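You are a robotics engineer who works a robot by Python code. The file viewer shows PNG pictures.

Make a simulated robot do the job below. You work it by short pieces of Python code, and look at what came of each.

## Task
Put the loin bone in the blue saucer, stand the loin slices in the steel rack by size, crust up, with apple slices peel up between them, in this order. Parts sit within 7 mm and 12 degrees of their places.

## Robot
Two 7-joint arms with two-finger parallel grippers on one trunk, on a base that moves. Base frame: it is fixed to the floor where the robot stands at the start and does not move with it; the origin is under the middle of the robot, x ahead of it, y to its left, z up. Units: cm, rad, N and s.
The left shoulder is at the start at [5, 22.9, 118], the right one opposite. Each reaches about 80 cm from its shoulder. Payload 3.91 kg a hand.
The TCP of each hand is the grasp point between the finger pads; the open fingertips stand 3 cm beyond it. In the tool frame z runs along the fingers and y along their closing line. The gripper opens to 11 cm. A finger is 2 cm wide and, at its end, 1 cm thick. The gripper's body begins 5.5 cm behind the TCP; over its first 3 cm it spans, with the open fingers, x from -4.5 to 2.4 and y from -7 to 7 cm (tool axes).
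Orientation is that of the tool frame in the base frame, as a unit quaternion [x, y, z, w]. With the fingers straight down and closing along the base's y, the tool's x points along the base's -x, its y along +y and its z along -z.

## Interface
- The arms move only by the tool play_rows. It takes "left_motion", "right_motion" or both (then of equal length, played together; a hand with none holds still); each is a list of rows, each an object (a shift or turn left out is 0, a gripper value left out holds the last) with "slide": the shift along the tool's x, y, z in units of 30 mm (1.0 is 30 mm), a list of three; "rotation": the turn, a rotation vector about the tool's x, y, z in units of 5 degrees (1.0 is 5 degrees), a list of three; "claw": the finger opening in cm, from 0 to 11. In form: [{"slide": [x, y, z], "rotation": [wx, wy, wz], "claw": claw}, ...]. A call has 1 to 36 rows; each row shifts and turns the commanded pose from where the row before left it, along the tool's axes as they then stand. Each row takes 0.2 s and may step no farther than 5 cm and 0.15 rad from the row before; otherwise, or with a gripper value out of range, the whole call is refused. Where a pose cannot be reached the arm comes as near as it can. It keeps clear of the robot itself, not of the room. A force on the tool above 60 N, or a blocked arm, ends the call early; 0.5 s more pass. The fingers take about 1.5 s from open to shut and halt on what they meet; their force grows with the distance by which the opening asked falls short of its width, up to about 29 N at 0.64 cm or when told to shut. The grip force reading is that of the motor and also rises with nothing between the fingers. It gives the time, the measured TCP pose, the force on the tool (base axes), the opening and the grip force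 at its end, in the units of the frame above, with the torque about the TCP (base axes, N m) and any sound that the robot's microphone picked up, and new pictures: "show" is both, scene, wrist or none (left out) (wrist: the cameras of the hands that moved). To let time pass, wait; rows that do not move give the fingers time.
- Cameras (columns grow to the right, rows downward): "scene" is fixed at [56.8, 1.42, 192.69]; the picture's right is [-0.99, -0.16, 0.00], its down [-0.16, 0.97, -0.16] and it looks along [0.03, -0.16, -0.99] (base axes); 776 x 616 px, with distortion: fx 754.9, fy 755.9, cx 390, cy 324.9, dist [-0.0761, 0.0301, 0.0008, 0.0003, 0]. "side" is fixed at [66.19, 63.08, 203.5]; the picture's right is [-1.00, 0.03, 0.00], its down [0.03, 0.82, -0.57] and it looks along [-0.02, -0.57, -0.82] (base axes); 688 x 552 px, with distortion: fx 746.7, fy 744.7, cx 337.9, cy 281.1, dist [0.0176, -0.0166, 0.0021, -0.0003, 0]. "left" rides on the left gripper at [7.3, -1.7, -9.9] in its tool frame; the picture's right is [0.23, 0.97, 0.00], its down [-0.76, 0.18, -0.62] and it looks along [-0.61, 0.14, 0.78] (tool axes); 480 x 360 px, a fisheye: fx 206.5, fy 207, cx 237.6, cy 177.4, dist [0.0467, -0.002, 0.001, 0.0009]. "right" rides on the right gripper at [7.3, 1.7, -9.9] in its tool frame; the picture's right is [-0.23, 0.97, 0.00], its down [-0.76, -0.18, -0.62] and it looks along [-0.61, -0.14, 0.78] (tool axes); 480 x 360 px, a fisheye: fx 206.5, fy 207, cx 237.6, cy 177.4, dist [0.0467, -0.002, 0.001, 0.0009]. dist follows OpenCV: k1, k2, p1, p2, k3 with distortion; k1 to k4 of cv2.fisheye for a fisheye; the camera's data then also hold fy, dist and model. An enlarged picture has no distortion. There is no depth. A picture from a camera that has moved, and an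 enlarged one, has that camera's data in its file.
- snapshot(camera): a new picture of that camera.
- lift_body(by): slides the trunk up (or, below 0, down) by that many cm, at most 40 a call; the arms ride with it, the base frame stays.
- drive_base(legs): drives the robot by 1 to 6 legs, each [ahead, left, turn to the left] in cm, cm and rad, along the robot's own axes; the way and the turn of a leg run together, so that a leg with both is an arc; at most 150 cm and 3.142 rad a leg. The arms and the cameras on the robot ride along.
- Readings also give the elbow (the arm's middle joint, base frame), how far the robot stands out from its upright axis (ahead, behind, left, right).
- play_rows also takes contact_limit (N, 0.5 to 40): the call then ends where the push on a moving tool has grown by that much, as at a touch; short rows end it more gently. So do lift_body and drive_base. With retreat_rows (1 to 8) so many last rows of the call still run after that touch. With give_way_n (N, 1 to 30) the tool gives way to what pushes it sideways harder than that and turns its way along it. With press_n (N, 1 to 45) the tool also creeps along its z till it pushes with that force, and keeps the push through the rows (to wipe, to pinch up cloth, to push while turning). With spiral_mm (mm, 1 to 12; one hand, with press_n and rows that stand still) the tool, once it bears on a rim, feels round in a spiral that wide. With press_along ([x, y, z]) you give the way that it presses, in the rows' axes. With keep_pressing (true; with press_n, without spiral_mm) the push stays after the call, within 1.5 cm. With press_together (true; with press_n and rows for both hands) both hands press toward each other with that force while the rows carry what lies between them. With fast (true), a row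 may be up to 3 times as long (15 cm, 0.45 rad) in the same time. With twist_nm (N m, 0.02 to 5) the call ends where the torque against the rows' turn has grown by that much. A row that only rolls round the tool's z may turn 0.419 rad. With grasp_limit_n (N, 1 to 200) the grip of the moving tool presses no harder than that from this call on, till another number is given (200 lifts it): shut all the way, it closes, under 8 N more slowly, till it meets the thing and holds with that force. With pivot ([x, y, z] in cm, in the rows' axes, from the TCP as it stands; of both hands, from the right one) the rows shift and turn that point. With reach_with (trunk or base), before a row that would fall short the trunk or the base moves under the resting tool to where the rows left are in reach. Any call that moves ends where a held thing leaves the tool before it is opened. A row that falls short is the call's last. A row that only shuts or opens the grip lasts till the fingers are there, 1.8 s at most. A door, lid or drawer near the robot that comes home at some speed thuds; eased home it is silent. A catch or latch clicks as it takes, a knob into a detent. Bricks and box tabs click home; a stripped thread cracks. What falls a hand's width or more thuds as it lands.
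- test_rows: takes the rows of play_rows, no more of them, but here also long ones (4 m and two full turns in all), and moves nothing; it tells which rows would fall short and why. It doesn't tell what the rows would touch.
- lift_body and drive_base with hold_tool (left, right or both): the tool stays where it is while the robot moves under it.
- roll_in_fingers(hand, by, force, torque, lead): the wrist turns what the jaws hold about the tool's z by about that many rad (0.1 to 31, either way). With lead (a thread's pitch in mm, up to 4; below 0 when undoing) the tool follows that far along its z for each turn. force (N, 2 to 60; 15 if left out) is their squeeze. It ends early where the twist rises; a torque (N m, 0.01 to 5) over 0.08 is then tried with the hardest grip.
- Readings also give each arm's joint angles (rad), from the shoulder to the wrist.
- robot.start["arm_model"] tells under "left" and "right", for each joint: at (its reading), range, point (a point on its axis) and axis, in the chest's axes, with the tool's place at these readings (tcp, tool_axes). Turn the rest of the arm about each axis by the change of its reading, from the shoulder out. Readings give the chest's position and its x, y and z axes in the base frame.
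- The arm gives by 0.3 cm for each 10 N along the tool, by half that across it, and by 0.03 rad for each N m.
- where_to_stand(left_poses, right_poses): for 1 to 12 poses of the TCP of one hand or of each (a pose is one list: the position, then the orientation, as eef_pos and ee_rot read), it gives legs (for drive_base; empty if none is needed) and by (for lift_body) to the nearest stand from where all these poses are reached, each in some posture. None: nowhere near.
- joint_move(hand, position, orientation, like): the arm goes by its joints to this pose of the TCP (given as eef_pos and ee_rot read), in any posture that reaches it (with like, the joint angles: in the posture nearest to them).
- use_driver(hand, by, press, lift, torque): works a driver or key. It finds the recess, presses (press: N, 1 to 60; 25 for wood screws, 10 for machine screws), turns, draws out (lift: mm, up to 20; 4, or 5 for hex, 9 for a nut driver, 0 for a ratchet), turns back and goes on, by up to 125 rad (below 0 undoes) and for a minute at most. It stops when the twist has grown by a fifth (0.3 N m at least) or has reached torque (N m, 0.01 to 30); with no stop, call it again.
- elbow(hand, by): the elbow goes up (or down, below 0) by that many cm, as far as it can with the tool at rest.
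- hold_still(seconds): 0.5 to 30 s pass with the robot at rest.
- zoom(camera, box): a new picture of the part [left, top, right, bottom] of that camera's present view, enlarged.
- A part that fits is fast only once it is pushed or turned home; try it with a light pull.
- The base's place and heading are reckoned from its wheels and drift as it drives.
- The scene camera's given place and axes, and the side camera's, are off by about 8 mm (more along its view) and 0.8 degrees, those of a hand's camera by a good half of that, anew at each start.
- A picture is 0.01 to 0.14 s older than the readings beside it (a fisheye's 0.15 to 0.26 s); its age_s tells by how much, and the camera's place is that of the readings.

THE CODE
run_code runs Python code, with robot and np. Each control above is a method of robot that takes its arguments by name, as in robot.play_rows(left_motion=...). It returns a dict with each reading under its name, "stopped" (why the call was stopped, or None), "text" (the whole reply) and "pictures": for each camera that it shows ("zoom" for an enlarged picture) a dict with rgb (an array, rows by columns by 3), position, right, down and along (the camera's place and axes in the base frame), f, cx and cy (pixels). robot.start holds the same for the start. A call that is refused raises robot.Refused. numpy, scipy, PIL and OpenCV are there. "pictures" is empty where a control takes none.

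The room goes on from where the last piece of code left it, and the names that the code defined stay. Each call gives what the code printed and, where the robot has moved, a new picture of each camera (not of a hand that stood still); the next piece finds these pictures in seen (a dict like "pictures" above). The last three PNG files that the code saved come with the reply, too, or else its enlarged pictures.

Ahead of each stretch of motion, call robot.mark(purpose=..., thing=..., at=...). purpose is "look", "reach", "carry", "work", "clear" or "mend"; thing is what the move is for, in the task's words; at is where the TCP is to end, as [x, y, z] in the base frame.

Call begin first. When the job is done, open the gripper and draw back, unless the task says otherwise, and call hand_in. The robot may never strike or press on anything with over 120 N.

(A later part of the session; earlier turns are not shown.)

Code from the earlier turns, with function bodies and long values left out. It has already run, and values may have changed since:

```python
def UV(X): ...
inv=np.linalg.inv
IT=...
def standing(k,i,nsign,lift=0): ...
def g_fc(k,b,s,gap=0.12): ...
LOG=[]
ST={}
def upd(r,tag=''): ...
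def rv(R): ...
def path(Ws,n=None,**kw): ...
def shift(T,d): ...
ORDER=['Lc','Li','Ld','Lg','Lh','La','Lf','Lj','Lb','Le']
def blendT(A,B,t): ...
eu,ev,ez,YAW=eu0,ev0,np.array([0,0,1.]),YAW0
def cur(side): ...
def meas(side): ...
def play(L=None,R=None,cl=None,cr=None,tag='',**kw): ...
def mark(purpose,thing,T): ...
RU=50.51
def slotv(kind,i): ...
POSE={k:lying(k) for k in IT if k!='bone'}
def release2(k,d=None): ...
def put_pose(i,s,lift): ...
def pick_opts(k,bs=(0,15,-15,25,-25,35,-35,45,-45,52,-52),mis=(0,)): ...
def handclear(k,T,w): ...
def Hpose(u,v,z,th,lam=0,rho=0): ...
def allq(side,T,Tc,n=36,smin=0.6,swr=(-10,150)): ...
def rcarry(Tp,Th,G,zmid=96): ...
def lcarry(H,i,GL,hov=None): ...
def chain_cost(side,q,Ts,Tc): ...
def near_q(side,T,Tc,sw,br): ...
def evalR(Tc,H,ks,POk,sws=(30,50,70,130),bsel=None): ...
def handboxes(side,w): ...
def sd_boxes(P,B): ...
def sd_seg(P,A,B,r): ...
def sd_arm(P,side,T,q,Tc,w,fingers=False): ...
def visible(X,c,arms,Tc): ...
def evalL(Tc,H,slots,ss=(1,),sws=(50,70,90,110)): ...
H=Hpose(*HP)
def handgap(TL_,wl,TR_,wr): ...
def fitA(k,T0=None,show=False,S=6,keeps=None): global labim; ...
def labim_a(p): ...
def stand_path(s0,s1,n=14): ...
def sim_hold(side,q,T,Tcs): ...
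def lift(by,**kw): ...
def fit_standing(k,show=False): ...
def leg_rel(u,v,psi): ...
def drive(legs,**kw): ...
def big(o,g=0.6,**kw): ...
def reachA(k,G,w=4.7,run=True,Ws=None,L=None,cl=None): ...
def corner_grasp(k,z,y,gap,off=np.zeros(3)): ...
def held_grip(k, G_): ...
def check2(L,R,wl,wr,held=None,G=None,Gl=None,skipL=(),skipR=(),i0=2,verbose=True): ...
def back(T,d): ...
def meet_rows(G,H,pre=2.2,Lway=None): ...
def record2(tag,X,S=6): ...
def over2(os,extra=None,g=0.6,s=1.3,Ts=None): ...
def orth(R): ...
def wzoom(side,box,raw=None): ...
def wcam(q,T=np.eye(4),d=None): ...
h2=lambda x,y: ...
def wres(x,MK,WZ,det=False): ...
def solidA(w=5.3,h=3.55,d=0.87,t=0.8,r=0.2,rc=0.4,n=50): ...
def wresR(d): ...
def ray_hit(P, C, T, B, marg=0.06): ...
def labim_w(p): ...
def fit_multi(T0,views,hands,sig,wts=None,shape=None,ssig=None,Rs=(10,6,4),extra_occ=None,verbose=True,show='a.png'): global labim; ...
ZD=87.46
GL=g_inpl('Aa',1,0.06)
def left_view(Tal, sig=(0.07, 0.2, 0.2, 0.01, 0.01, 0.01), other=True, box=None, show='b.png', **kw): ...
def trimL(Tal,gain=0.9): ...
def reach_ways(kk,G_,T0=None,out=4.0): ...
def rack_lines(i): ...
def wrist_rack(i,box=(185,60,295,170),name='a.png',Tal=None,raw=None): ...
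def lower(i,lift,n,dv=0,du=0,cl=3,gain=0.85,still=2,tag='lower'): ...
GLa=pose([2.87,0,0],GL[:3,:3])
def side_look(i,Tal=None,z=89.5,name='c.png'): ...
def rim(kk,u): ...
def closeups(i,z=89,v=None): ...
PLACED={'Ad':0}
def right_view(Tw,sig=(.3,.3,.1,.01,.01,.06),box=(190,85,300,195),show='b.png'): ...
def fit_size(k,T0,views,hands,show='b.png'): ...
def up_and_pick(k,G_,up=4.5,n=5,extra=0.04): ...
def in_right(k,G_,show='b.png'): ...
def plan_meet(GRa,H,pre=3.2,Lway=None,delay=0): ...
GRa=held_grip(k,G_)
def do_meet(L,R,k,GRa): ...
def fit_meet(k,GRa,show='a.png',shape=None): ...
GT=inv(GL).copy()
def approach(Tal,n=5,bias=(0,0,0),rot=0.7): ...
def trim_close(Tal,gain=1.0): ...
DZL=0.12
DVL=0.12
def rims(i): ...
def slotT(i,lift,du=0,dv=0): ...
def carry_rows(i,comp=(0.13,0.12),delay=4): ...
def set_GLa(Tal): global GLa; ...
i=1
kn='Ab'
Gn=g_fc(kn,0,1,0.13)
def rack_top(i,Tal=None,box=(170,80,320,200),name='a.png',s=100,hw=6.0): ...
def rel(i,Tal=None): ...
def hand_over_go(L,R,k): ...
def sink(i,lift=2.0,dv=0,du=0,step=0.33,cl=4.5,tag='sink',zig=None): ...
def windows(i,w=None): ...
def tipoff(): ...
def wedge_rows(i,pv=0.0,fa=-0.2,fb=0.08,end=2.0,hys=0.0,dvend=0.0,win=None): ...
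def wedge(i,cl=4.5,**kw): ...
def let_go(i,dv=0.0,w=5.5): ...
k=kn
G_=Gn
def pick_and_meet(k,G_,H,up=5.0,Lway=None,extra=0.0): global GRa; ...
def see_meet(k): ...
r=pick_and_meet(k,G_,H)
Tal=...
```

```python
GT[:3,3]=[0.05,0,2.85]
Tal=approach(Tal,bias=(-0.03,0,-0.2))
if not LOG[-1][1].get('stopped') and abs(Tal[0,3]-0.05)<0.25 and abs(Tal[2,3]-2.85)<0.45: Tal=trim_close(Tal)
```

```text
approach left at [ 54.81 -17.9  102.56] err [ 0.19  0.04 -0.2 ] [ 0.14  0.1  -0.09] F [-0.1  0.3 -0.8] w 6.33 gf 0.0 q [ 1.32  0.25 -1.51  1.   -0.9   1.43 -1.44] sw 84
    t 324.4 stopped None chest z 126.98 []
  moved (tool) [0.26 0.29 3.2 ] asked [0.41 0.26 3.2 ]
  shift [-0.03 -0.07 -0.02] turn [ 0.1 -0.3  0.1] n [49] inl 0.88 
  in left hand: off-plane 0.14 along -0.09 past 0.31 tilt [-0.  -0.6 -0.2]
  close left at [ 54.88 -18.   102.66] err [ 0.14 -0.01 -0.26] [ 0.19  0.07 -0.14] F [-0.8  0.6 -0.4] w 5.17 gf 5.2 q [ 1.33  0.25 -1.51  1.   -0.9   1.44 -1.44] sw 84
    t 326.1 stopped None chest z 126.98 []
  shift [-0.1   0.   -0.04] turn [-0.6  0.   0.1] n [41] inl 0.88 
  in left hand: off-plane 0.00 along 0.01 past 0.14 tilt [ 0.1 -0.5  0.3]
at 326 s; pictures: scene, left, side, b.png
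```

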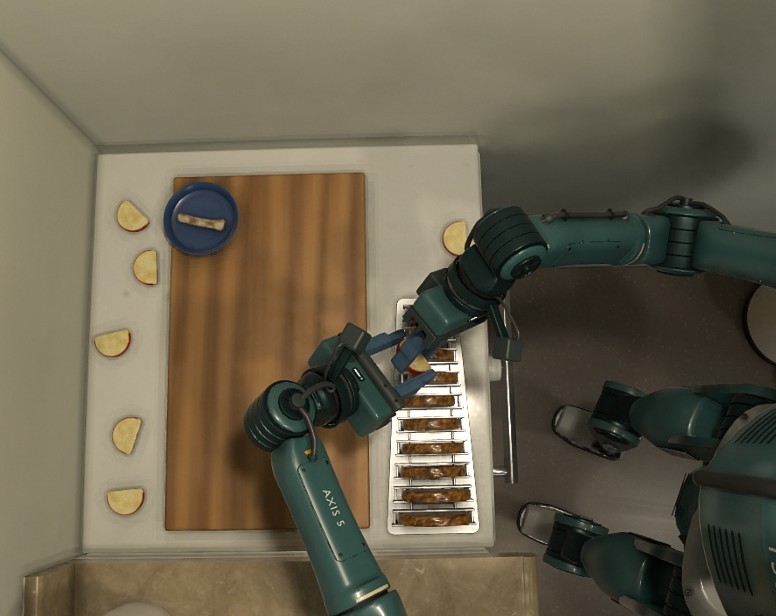

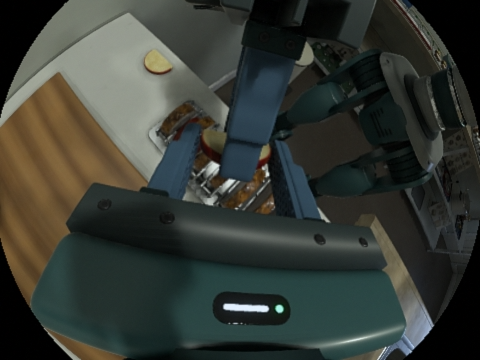

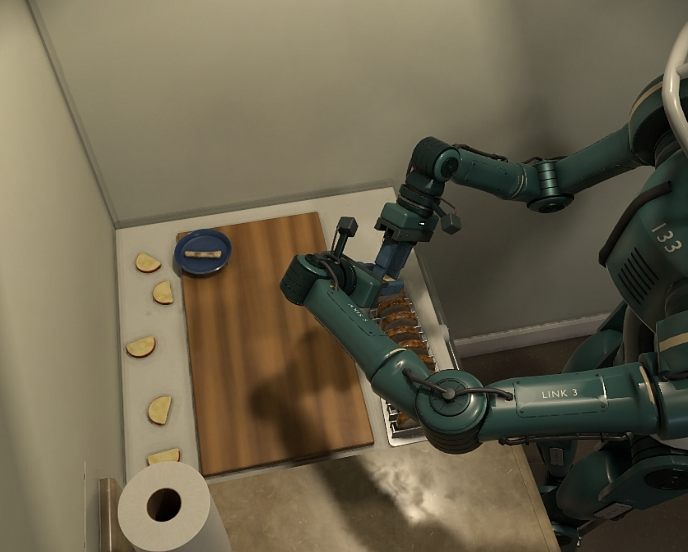

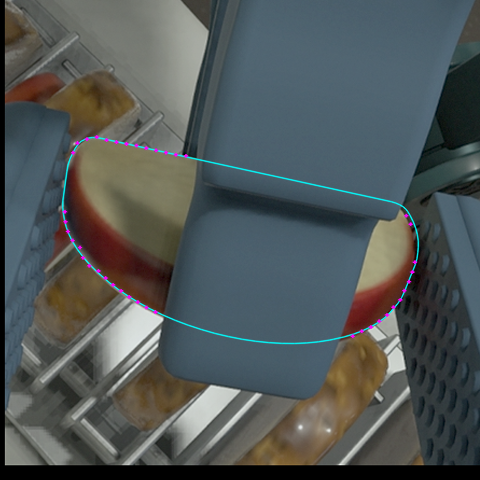

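```python
def set_GLa(Tal):
    global GLa
    T=inv(GL).copy(); T[:3,3]=[Tal[0,3]-0.04,0,Tal[2,3]+0.06]; GLa=inv(T)
def carry_rows(i,comp=(0.05,0.06),delay=4,fa=-0.18):
    _,du,h1,h2=windows(i,2.53); crest=IT[ORDER[8-i]]['h']; T0=cur('left'); off=-inv(GLa)[0,3]; a=(du+comp[0],fa+off+comp[1])
    Te=slotT(i,crest+1.5,*a); Th=slotT(i,h2+0.5-tipoff(),*a)
    M=blendT(T0,Te,0.75); M[2,3]=max(M[2,3],Te[2,3]+2)
    return [T0]*delay+path([T0,M,Te,(Th,0.3)])
def hand_over_go(L,R,k,skipL=()):
    L=L+[L[-1]]*(max(len(R),len(L))-len(L)+2)
    if not check2(L,R,5.2,[4.4]*4+[4.7]*(len(L)-4),held=k,Gl=GLa,skipL=skipL) and not FORCE: return None
    mark('clear','apple slice',R[3]); r=play(R=[cur('right')],cr=4.3,tag='right open')
    if ST['left_width']>4.95 and not r['stopped']:
        mark('carry','apple slice',L[-1]); return play(L=L,R=R,cr=[None]*5+[4.7],tag='carry')
FORCE=False
set_GLa(Tal); i=2; print(windows(i,2.53))
kn='Ac'; Gn=g_fc(kn,0,1,0.13); R=path(reach_ways(kn,Gn)); L=carry_rows(i)
print(handgap(slotT(i,1.9),5.2,R[-1],4.7))
r=hand_over_go(L,R,k)
if r: rack_top(i); Tal=left_view(inv(GLa),other=False); closeups(i,91)
```

```text
(np.float64(0.62), np.float64(-0.05), np.float64(4.72), np.float64(5.35))
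1.5284449361809076
   left n 21 step [0.99 0.13] err 0.0 lim j2 0.42 room 20.9 dq 0.18 sw 113 [ 1.59  0.02 -2.05  1.37 -1.45  1.11  0.14] [('held/Lf', 0.52, 20), ('held/Lj', 0.53, 17), ('Lf', 0.62, 20)]
   right n 14 step [3.12 0.12] err 0.0 lim j6 0.14 room 8.3 dq 0.08 sw 38 [ 0.52  0.43 -0.5   1.52  0.61 -1.79  1.6 ] [('Ac', 0.68, 20), ('room', 1.03, 20), ('Le', 5.61, 8)]
   hands [6.  5.  3.8 3.  2.6 2.5 2.5 2.5] min 1.4 arms 2.5 every row is in reach
  right open right at [ 52.28 -19.82 103.28] err [-0.05  0.11  0.13] [0.17 0.11 0.27] F [ 0.2 -0.3  0. ] w 4.33 gf 0.1 q [ 0.49  0.24 -0.43  1.9   0.87 -1.56  1.35] sw 24
    t 327.0 stopped None chest z 126.98 []
  carry left at [ 50.53 -18.88  94.08] err [-0.03  0.03 -0.02] [ 0.19  0.06 -0.14] F [-0.5  0.2 -0.4] w 5.06 gf 5.8 q [ 1.6   0.   -2.08  1.35 -1.42  1.09  0.12] sw 115
  carry right at [ 46.19 -38.07  88.92] err [0.01 0.08 0.19] [ 0.09 -0.09  0.68] F [ 0.4 -0.4 -0.1] w 4.73 gf 0.0 q [ 0.55  0.46 -0.56  1.51  0.66 -1.76  1.62] sw 41
    t 331.3 stopped None chest z 127.15 []
  rel (du,dv,lift) [-0.03 -0.05  5.15] tilt [ 0.2  0.1 -0.1]
  shift [ 0.02 -0.09  0.04] turn [-0.3  1.3  0.6] n [81] inl 0.73 
  in left hand: off-plane 0.00 along -0.09 past 0.09 tilt [0.6 1.3 0.3]
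at 331 s; pictures: scene, right, left, side, a.png, b.png, c.png
```

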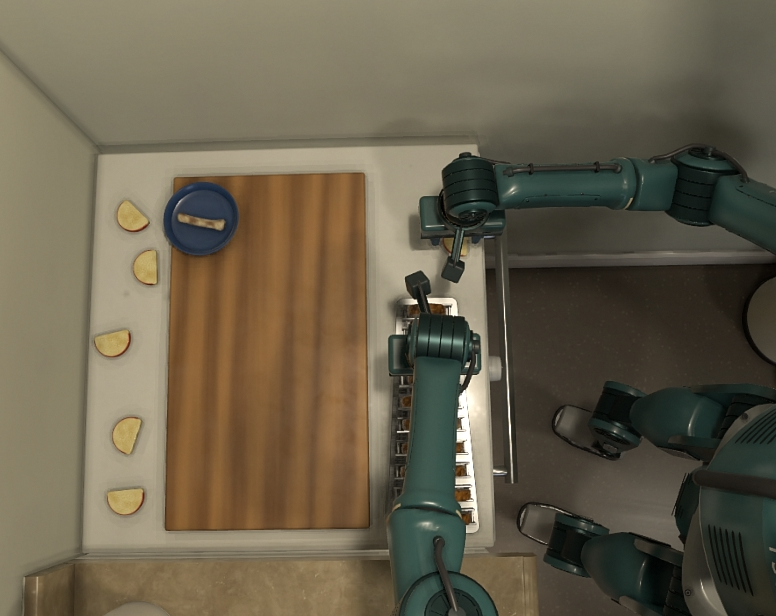

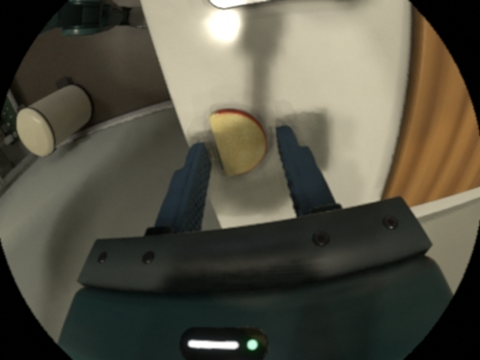

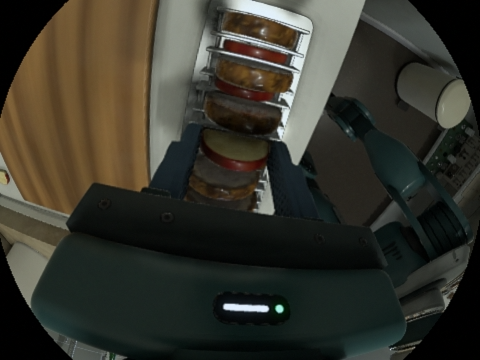

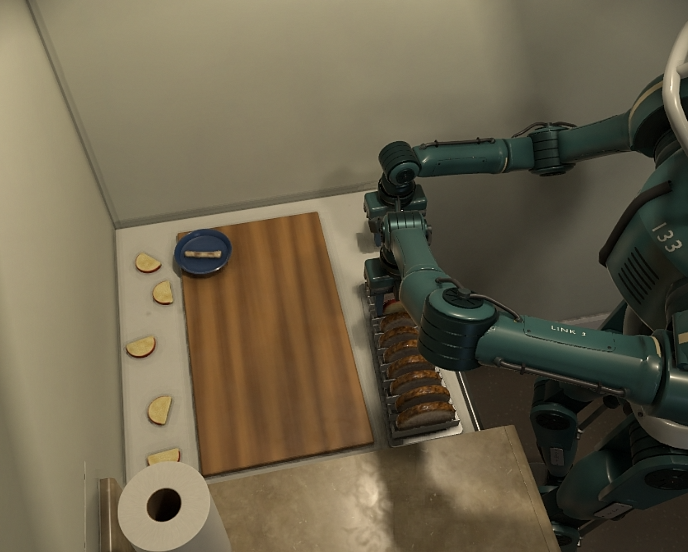

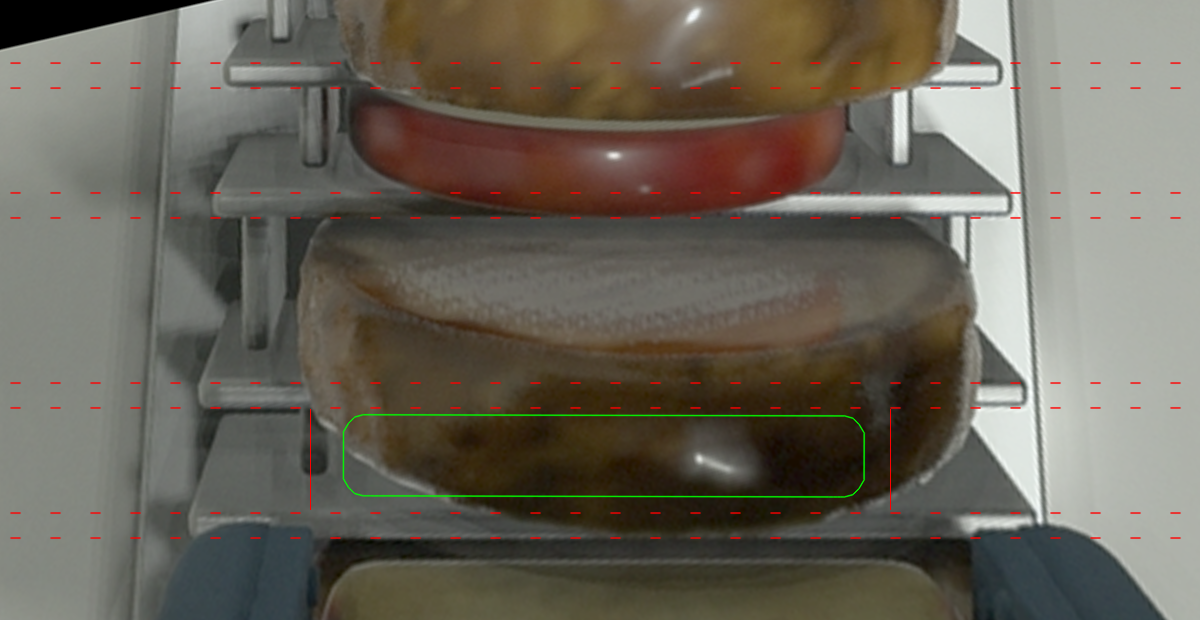

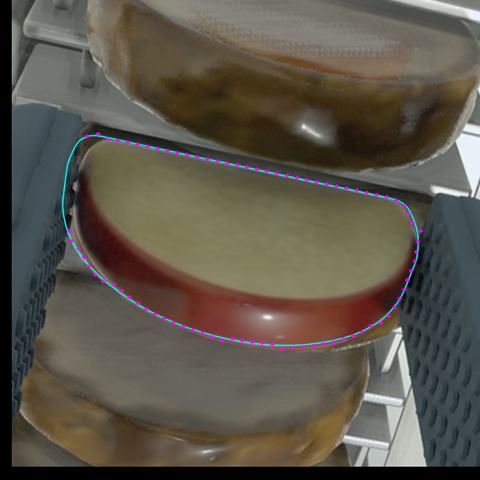

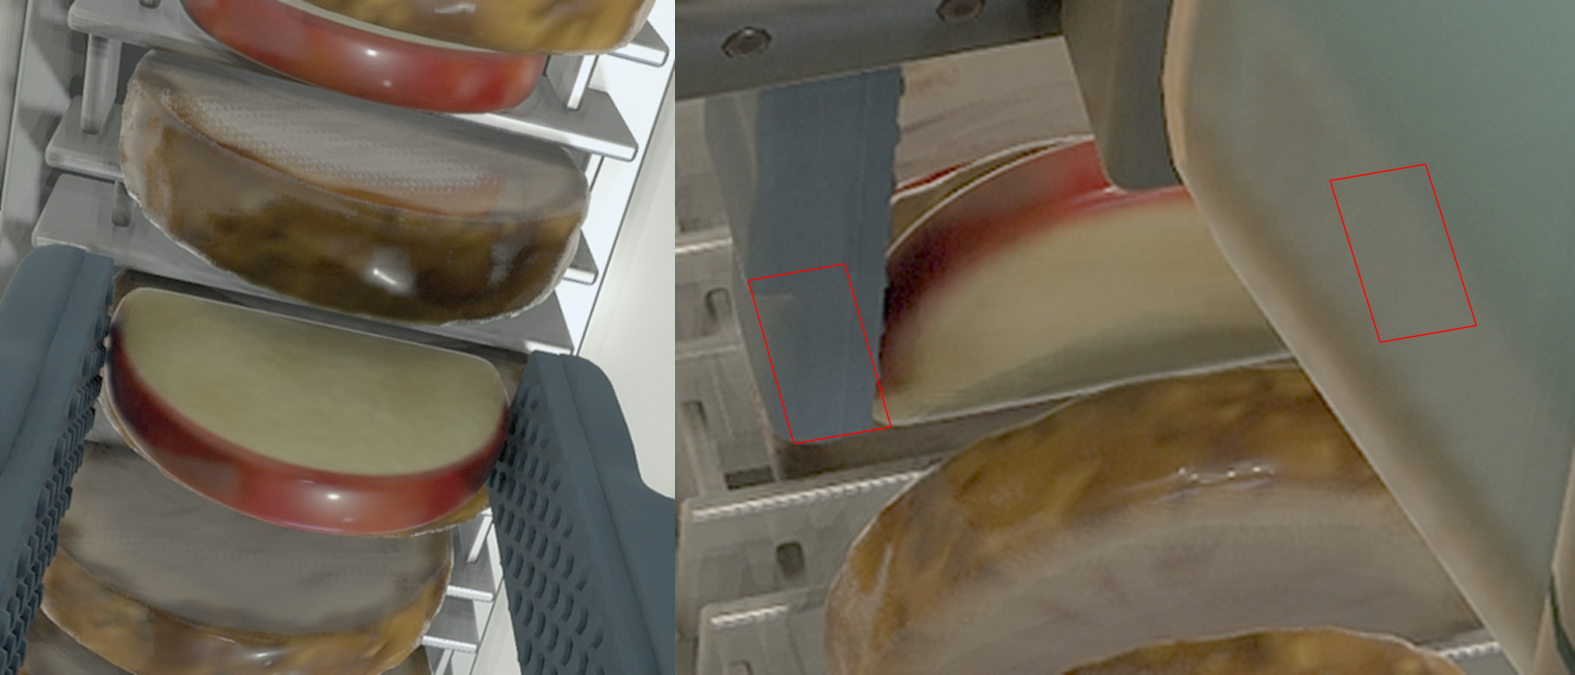

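```python
def set_u(kk,du): POSE[kk]=shift(POSE[kk],eu*(RU+du-UV(POSE[kk][:3,3])[0]))
def face_v(i,y,pv=0):
    kk=ORDER[9-i]; c=UV(wcam(dict(side='left',Rrel=np.eye(3)),meas('left'))['position']); cv=c[1]-slotv('A',i)-DVL; ch=c[2]-ZD-DZL
    return cv+(y/100-4.6-cv)*(1-(IT[kk]['h']-0.03-2.33)/ch)-pv
print('Lj face',face_v(i,533,-0.02))
set_u('Lj',-0.28)
def wedge_rows(i,pv=0.0,pu=0.0,fa=-0.18,fb=0.08,end=2.0,hys=0.0,dvend=-0.03,win=None):
    _,du,h1,h2=win or windows(i); c=rel(i); off=-inv(GLa)[0,3]; to=tipoff(); T0=cur('left'); zm=(h1+h2)/2-to
    P=[(du,fa+off,c[2]-0.15 if c[2]+to>h2+0.3 else c[2]+0.02)]
    def down(q,step):
        p=np.array(P[-1]); n=max(1,int(np.ceil(abs(p[2]-q[2])/step-0.2)))
        for j in range(1,n+1): P.append(tuple(p+(np.array(q)-p)*j/n))
    down((du,fa+off,zm),0.35); P.append((du,fb+off,zm)); down((du*0.7,fb+off,h1-to-0.4),0.35)
    z3=max(2.65,h1-to-1.0); down((du*0.3,dvend,z3),0.4); down((0,dvend,end),0.45)
    print('  window',round(h1,2),round(h2,2),'du',du,'tips over flat %.2f'%to,[tuple(np.round(p,2).tolist()) for p in P])
    return [shift(T0,eu*(p[0]+pu-c[0])+ev*(p[1]+pv-c[1])+ez*(p[2]-c[2]-(hys if j else 0))) for j,p in enumerate(P)]
print(windows(i))
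r=wedge(i,pv=-0.02,pu=-0.1,fa=-0.17,fb=0.18)
```

```text
Lj face -0.8843007174782129
(np.float64(0.43), np.float64(-0.0), np.float64(4.96), np.float64(5.39))
  window 4.96 5.39 du -0.0 tips over flat 0.68 [(-0.0, -0.13, 5.0), (0.0, -0.13, 4.74), (0.0, -0.13, 4.49), (-0.0, 0.22, 4.49), (0.0, 0.22, 4.18), (0.0, 0.22, 3.88), (0.0, 0.09, 3.58), (0.0, -0.03, 3.28), (0.0, -0.03, 2.85), (0.0, -0.03, 2.43), (0.0, -0.03, 2.0)]
  wedge left at [ 50.53 -18.88  90.77] err [ 0.04  0.03 -0.18] [ 0.17  0.11 -0.08] F [ 0.5 -1.2  0.1] w 5.05 gf 5.6 q [ 1.53 -0.02 -2.11  1.3  -1.45  1.04  0.11] sw 114
    t 334.1 stopped None chest z 127.15 []
  F [ 0.5 -1.2  0.1]
  rel (du,dv,lift) [-0.04 -0.05  1.84] tilt [ 0.2  0.1 -0.1]
at 334 s; pictures: scene, left, side, a.png, c.png
```

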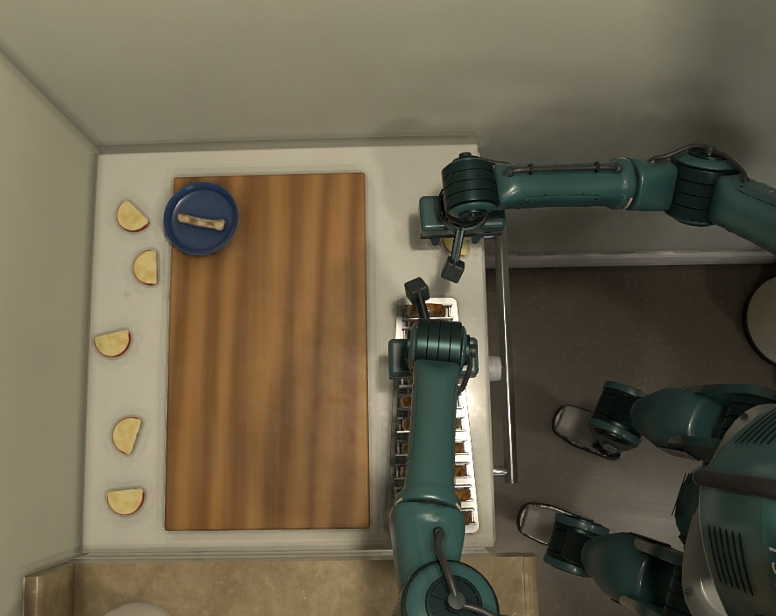

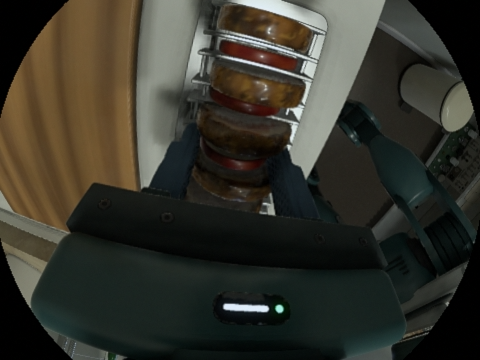

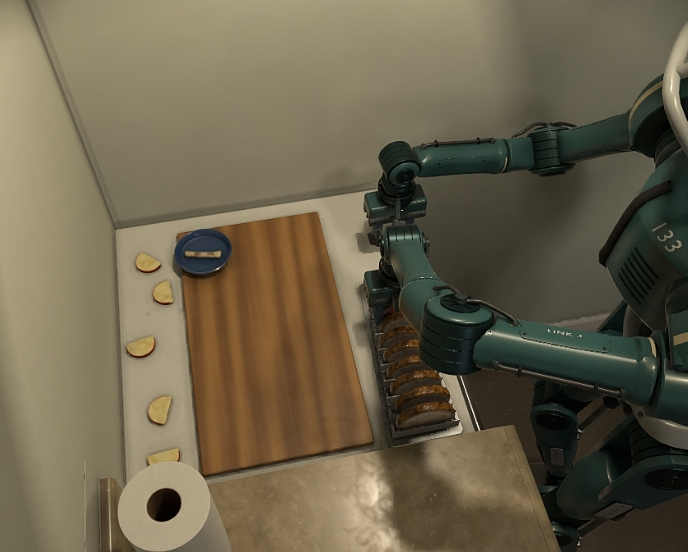

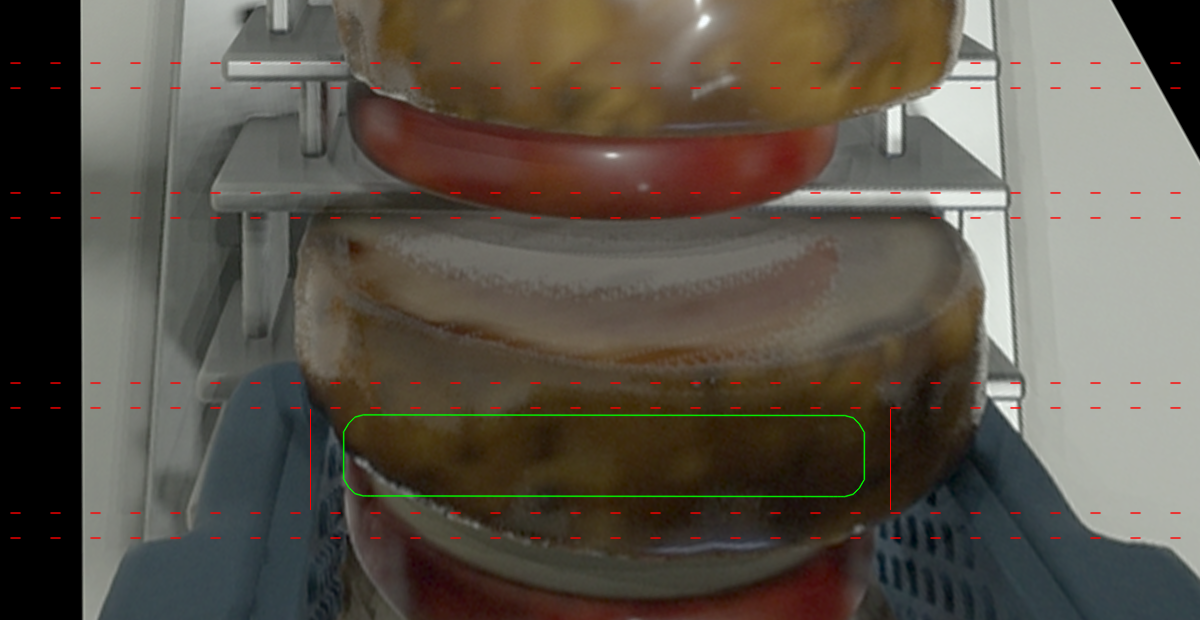

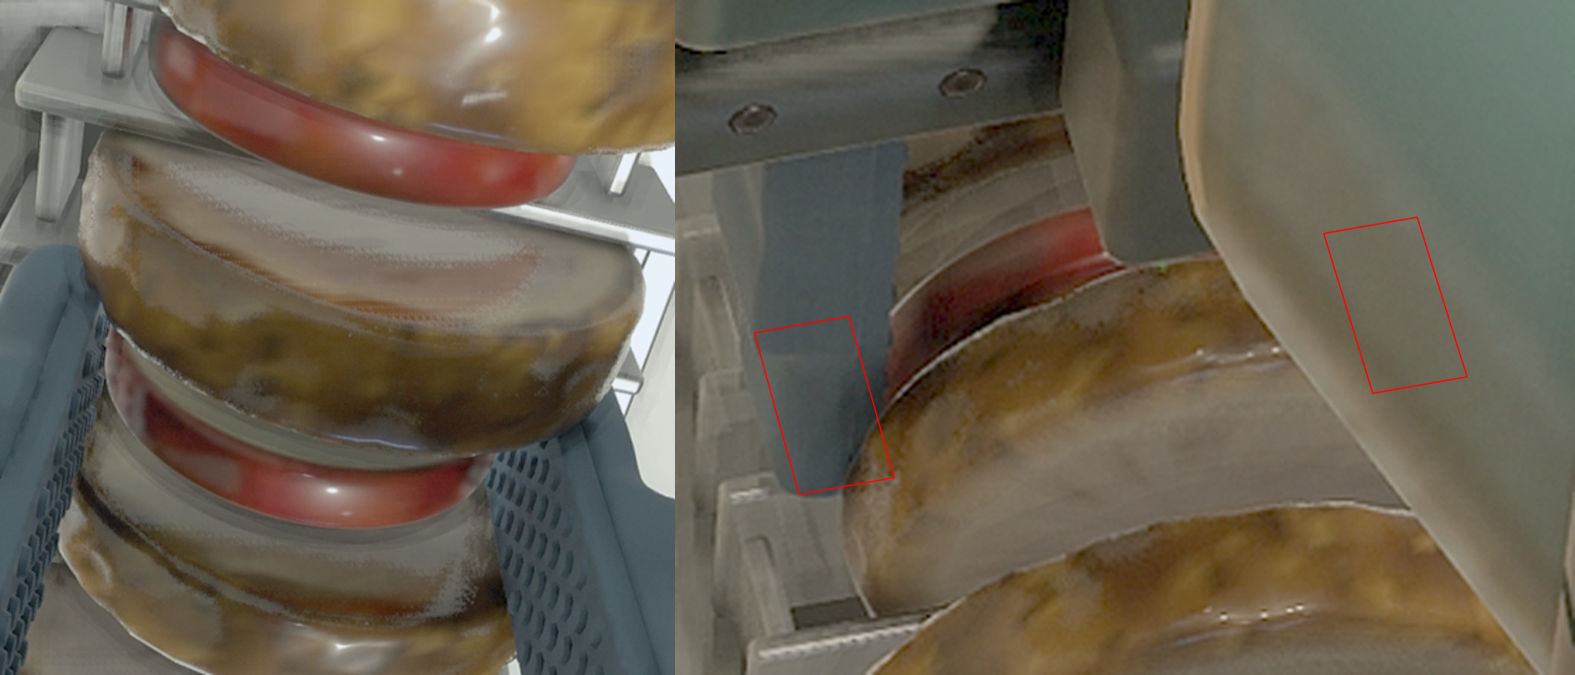

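```python
r=let_go(i,-0.02)
T0=cur('left'); print([round(handgap(shift(T0,ez*d),5.5,shift(POSE[kn]@Gn,ez*0.9*(1-d/5.5)),4.7),1) for d in np.arange(0,5.6,0.5)])
```

```text
open left at [ 50.53 -18.88  90.77] err [ 0.04  0.04 -0.18] [ 0.17  0.11 -0.08] F [-0.2 -0.2  0.3] w 5.44 gf 0.1 q [ 1.53 -0.02 -2.11  1.3  -1.45  1.04  0.11] sw 114
    t 335.3 stopped None chest z 127.15 []
  rel (du,dv,lift) [-0.04 -0.06  1.83] tilt [ 0.2  0.1 -0.1]
[np.float64(1.5), np.float64(1.5), np.float64(1.5), np.float64(1.6), np.float64(1.9), np.float64(2.3), np.float64(2.7), np.float64(3.2), np.float64(3.8), np.float64(4.3), np.float64(4.9), np.float64(5.0)]
at 335 s; pictures: scene, left, side, c.png, a.png
```

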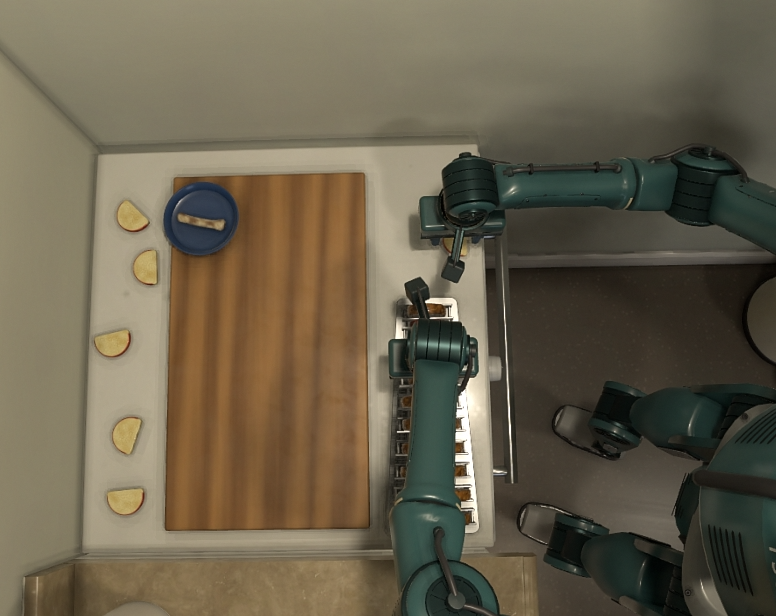

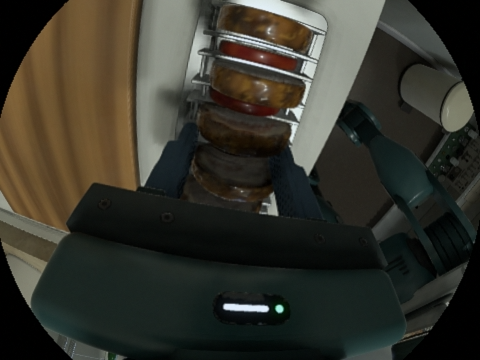

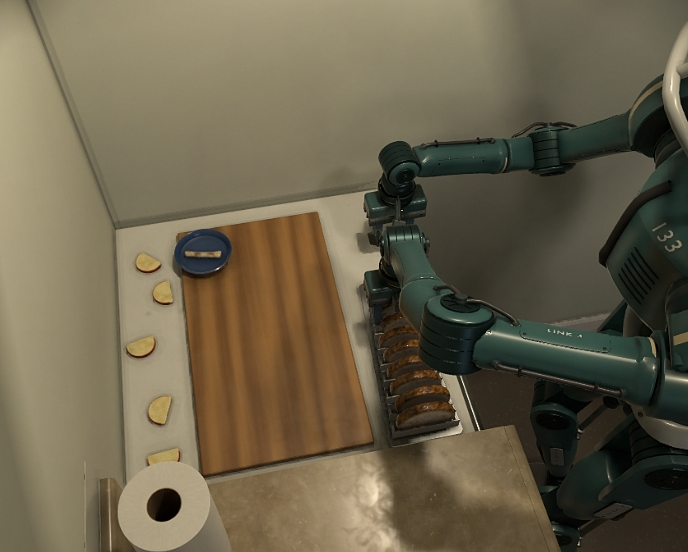

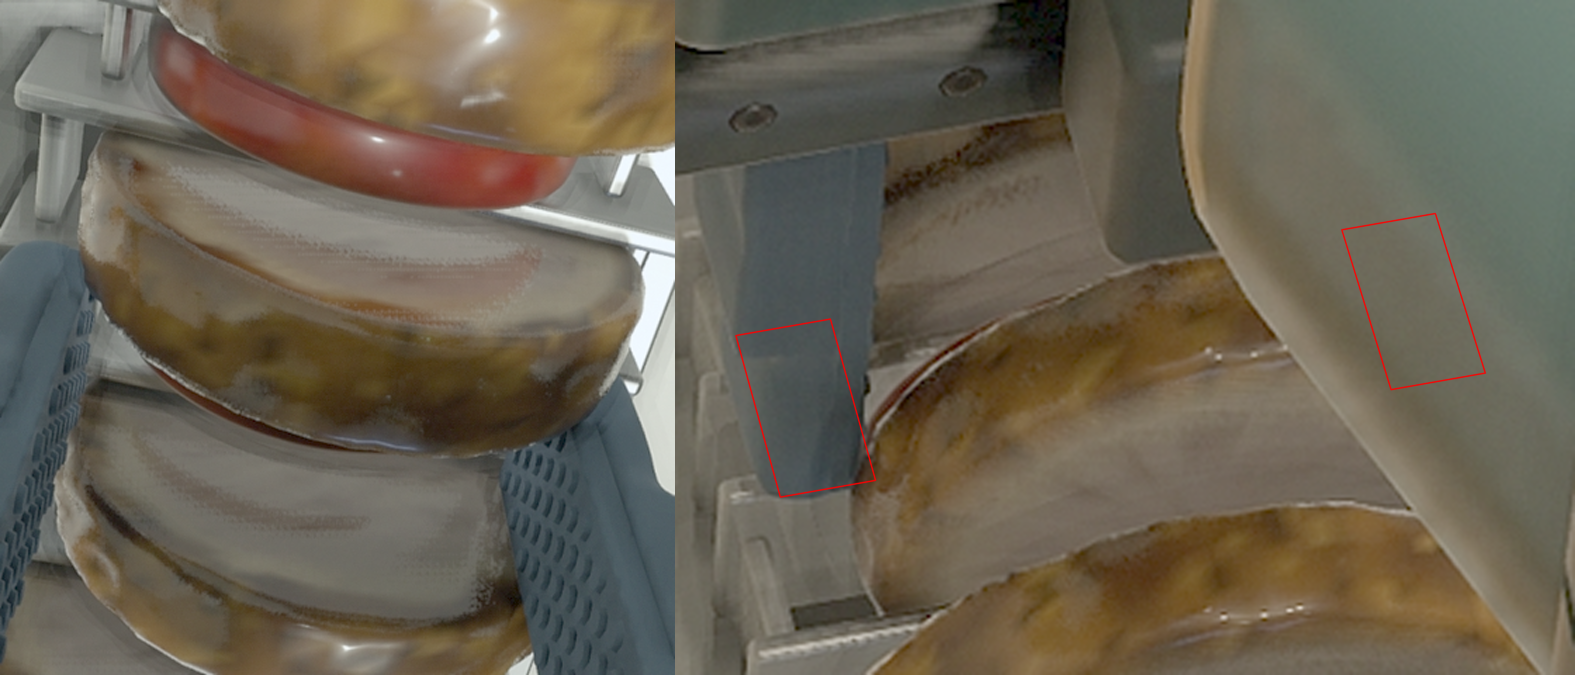

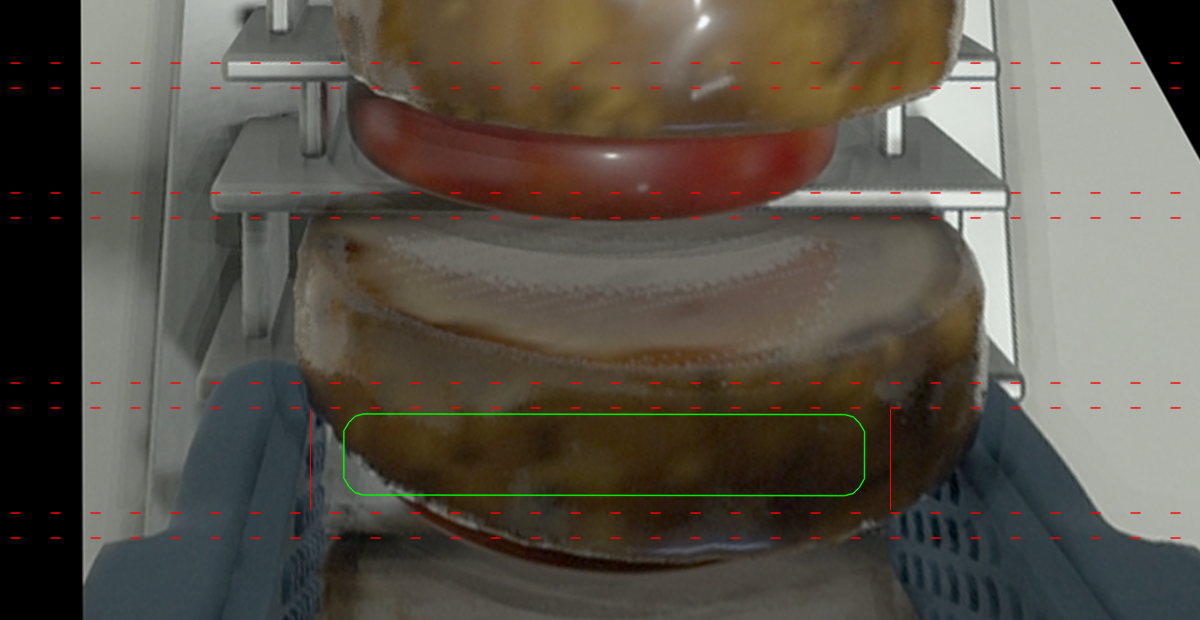

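```python
POSE[k]=standing(k,i,-1); PLACED[k]=i; k=kn; G_=Gn
r=pick_and_meet(k,G_,H,up=5.5)
if r and not r['stopped']: Tal=see_meet(k)
```

```text
up/down left at [ 50.58 -18.92  96.4 ] err [ 0.09  0.   -0.05] [ 0.09  0.1  -0.1 ] F [-0.1 -0.2 -0.3] w 5.44 gf 0.1 q [ 1.64  0.02 -2.05  1.39 -1.4   1.12  0.13] sw 114
  up/down right at [ 46.26 -38.07  87.77] err [0.08 0.16 0.11] [ 0.12 -0.05  0.73] F [ 0.5 -1.2 -0.3] w 4.71 gf 0.1 q [ 0.54  0.46 -0.57  1.48  0.65 -1.73  1.61] sw 41
    t 338.0 stopped None chest z 127.15 []
  close right at [ 46.29 -38.05  87.8 ] err [0.11 0.18 0.14] [ 0.12 -0.13  0.34] F [0.4 0.4 0.1] w 3.4 gf 4.1 q [ 0.54  0.45 -0.57  1.48  0.65 -1.73  1.62] sw 41
    t 339.4 stopped None chest z 127.15 []
   left n 17 step [1.97 0.13] err 0.0 lim j2 0.43 room 17.9 dq 0.19 sw 87 [ 1.38  0.26 -1.55  0.94 -0.85  1.49 -1.49] [('Lf', 4.35, 2), ('La', 4.82, 2), ('Lj', 4.91, 2)]
   right n 12 step [3.51 0.12] err 0.0 lim j6 0.21 room 7.5 dq 0.09 sw 27 [ 0.51  0.29 -0.48  1.9   0.9  -1.51  1.38] [('held/room', 3.18, 2), ('room', 3.3, 2), ('held/Le', 4.65, 4)]
   hands [4.8 4.6 3.3 2.3 2.2 2.2 2.2 2.2] min 2.2 arms 5.1 every row is in reach
  meet left at [ 57.04 -16.75 104.62] err [-0.06  0.07  0.1 ] [ 0.11  0.06 -0.04] F [-0.1 -0.4 -0.7] w 6.36 gf 0.1 q [ 1.37  0.26 -1.52  0.93 -0.87  1.5  -1.48] sw 85
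  meet right at [ 52.16 -19.85 103.4 ] err [-0.16  0.08  0.25] [-0.1   0.19  0.22] F [-0.2  0.4  0.7] w 3.34 gf 7.4 q [ 0.52  0.3  -0.48  1.91  0.9  -1.52  1.39] sw 28
    t 342.9 stopped None chest z 127.04 []
  shift [-0.02 -0.08 -0.06] turn [-1.6  0.5  0.5] n [71] inl 0.89 
  shift [0.16 0.1  0.31] turn [ 1.2 -0.7  0.3] n [52] inl 0.81 
[ 0.09 -0.    6.14] [0.4  0.11 5.98] [1.1 0.1 0.3] left err (tool) [ 0.07  0.11 -0.05]
at 343 s; pictures: scene, right, left, side, b.png, a.png
```

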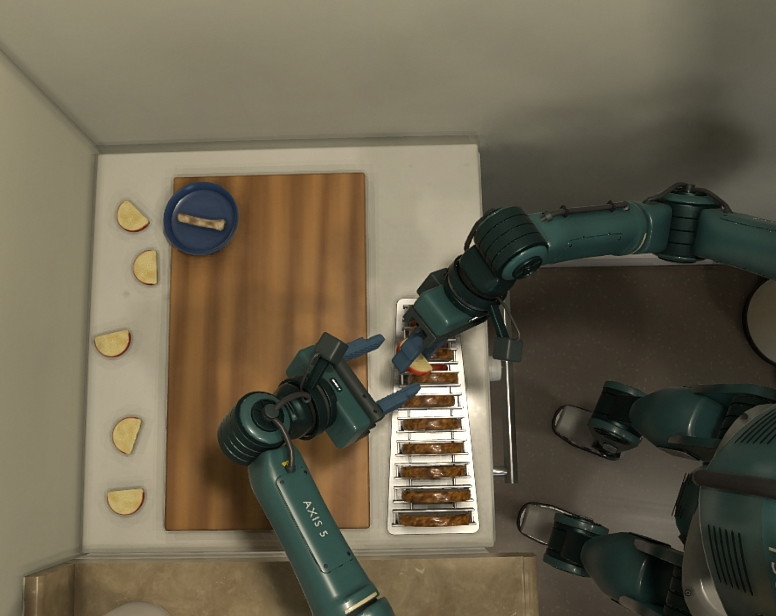

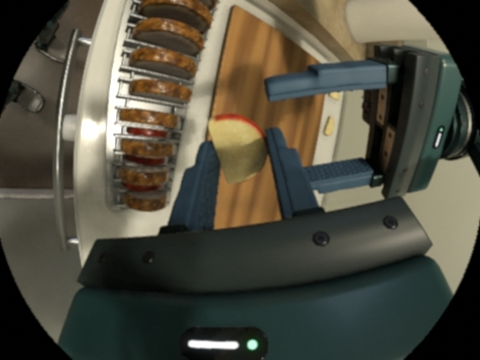

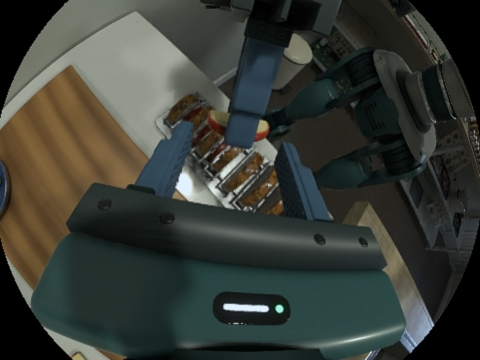

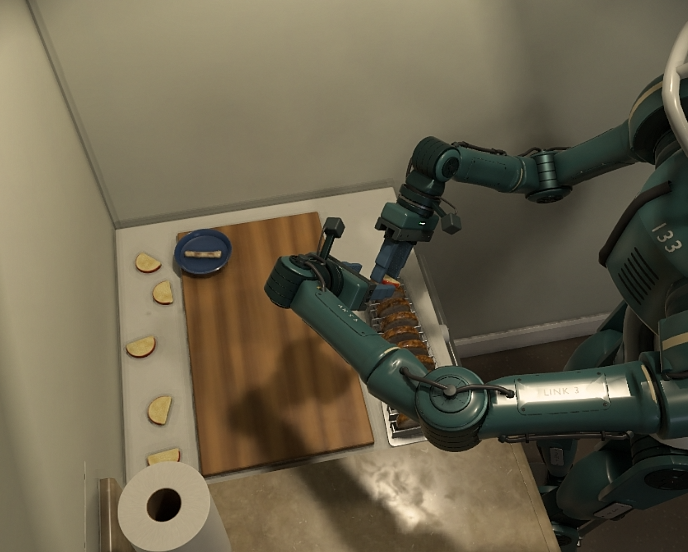

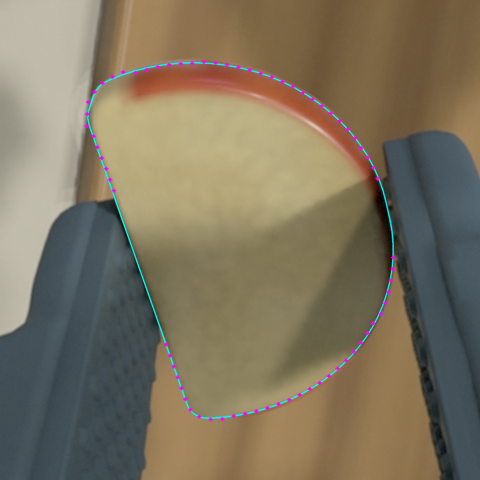

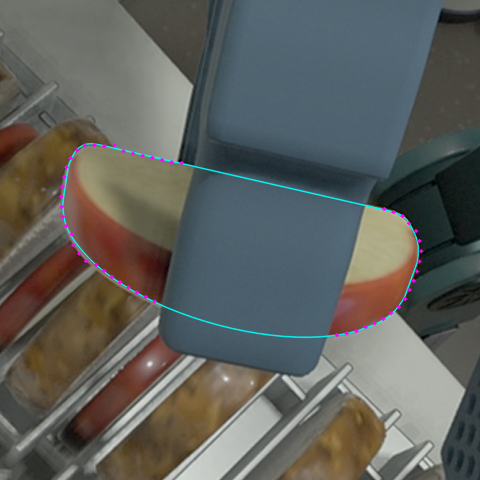

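```python
def take(Tal,bias=(-0.03,0,-0.05)):
    Tal=approach(Tal,bias=bias)
    if abs(Tal[0,3]-0.05)<0.3 and abs(Tal[2,3]-2.85)<0.45: Tal=trim_close(Tal,gain=0.85)
    return Tal
Tal=take(Tal)
```

```text
approach left at [ 54.76 -17.99 102.69] err [ 0.05  0.01 -0.04] [ 0.29  0.05 -0.08] F [ 0.6  0.2 -0.1] w 6.36 gf 0.0 q [ 1.35  0.26 -1.56  1.01 -0.87  1.4  -1.45] sw 86
    t 345.0 stopped None chest z 127.16 []
  moved (tool) [0.24 0.01 3.22] asked [0.37 0.14 3.18]
  shift [-0.1   0.01 -0.06] turn [ 0.2 -0.6  0.1] n [49] inl 0.94 
  in left hand: off-plane 0.10 along 0.14 past 0.14 tilt [ 0.5 -0.5 -0. ]
  close left at [ 54.76 -17.87 102.76] err [0.05 0.13 0.02] [ 0.43  0.15 -0.17] F [-0.8  2.2  0. ] w 5.26 gf 6.0 q [ 1.35  0.26 -1.56  1.01 -0.87  1.41 -1.45] sw 86
    t 346.6 stopped None chest z 127.16 []
  shift [-0.01  0.   -0.05] turn [-0.9 -0.1 -0.2] n [49] inl 0.86 
  in left hand: off-plane 0.05 along 0.02 past 0.05 tilt [ 0.5 -0.6  1. ]
at 347 s; pictures: scene, left, side, b.png
```

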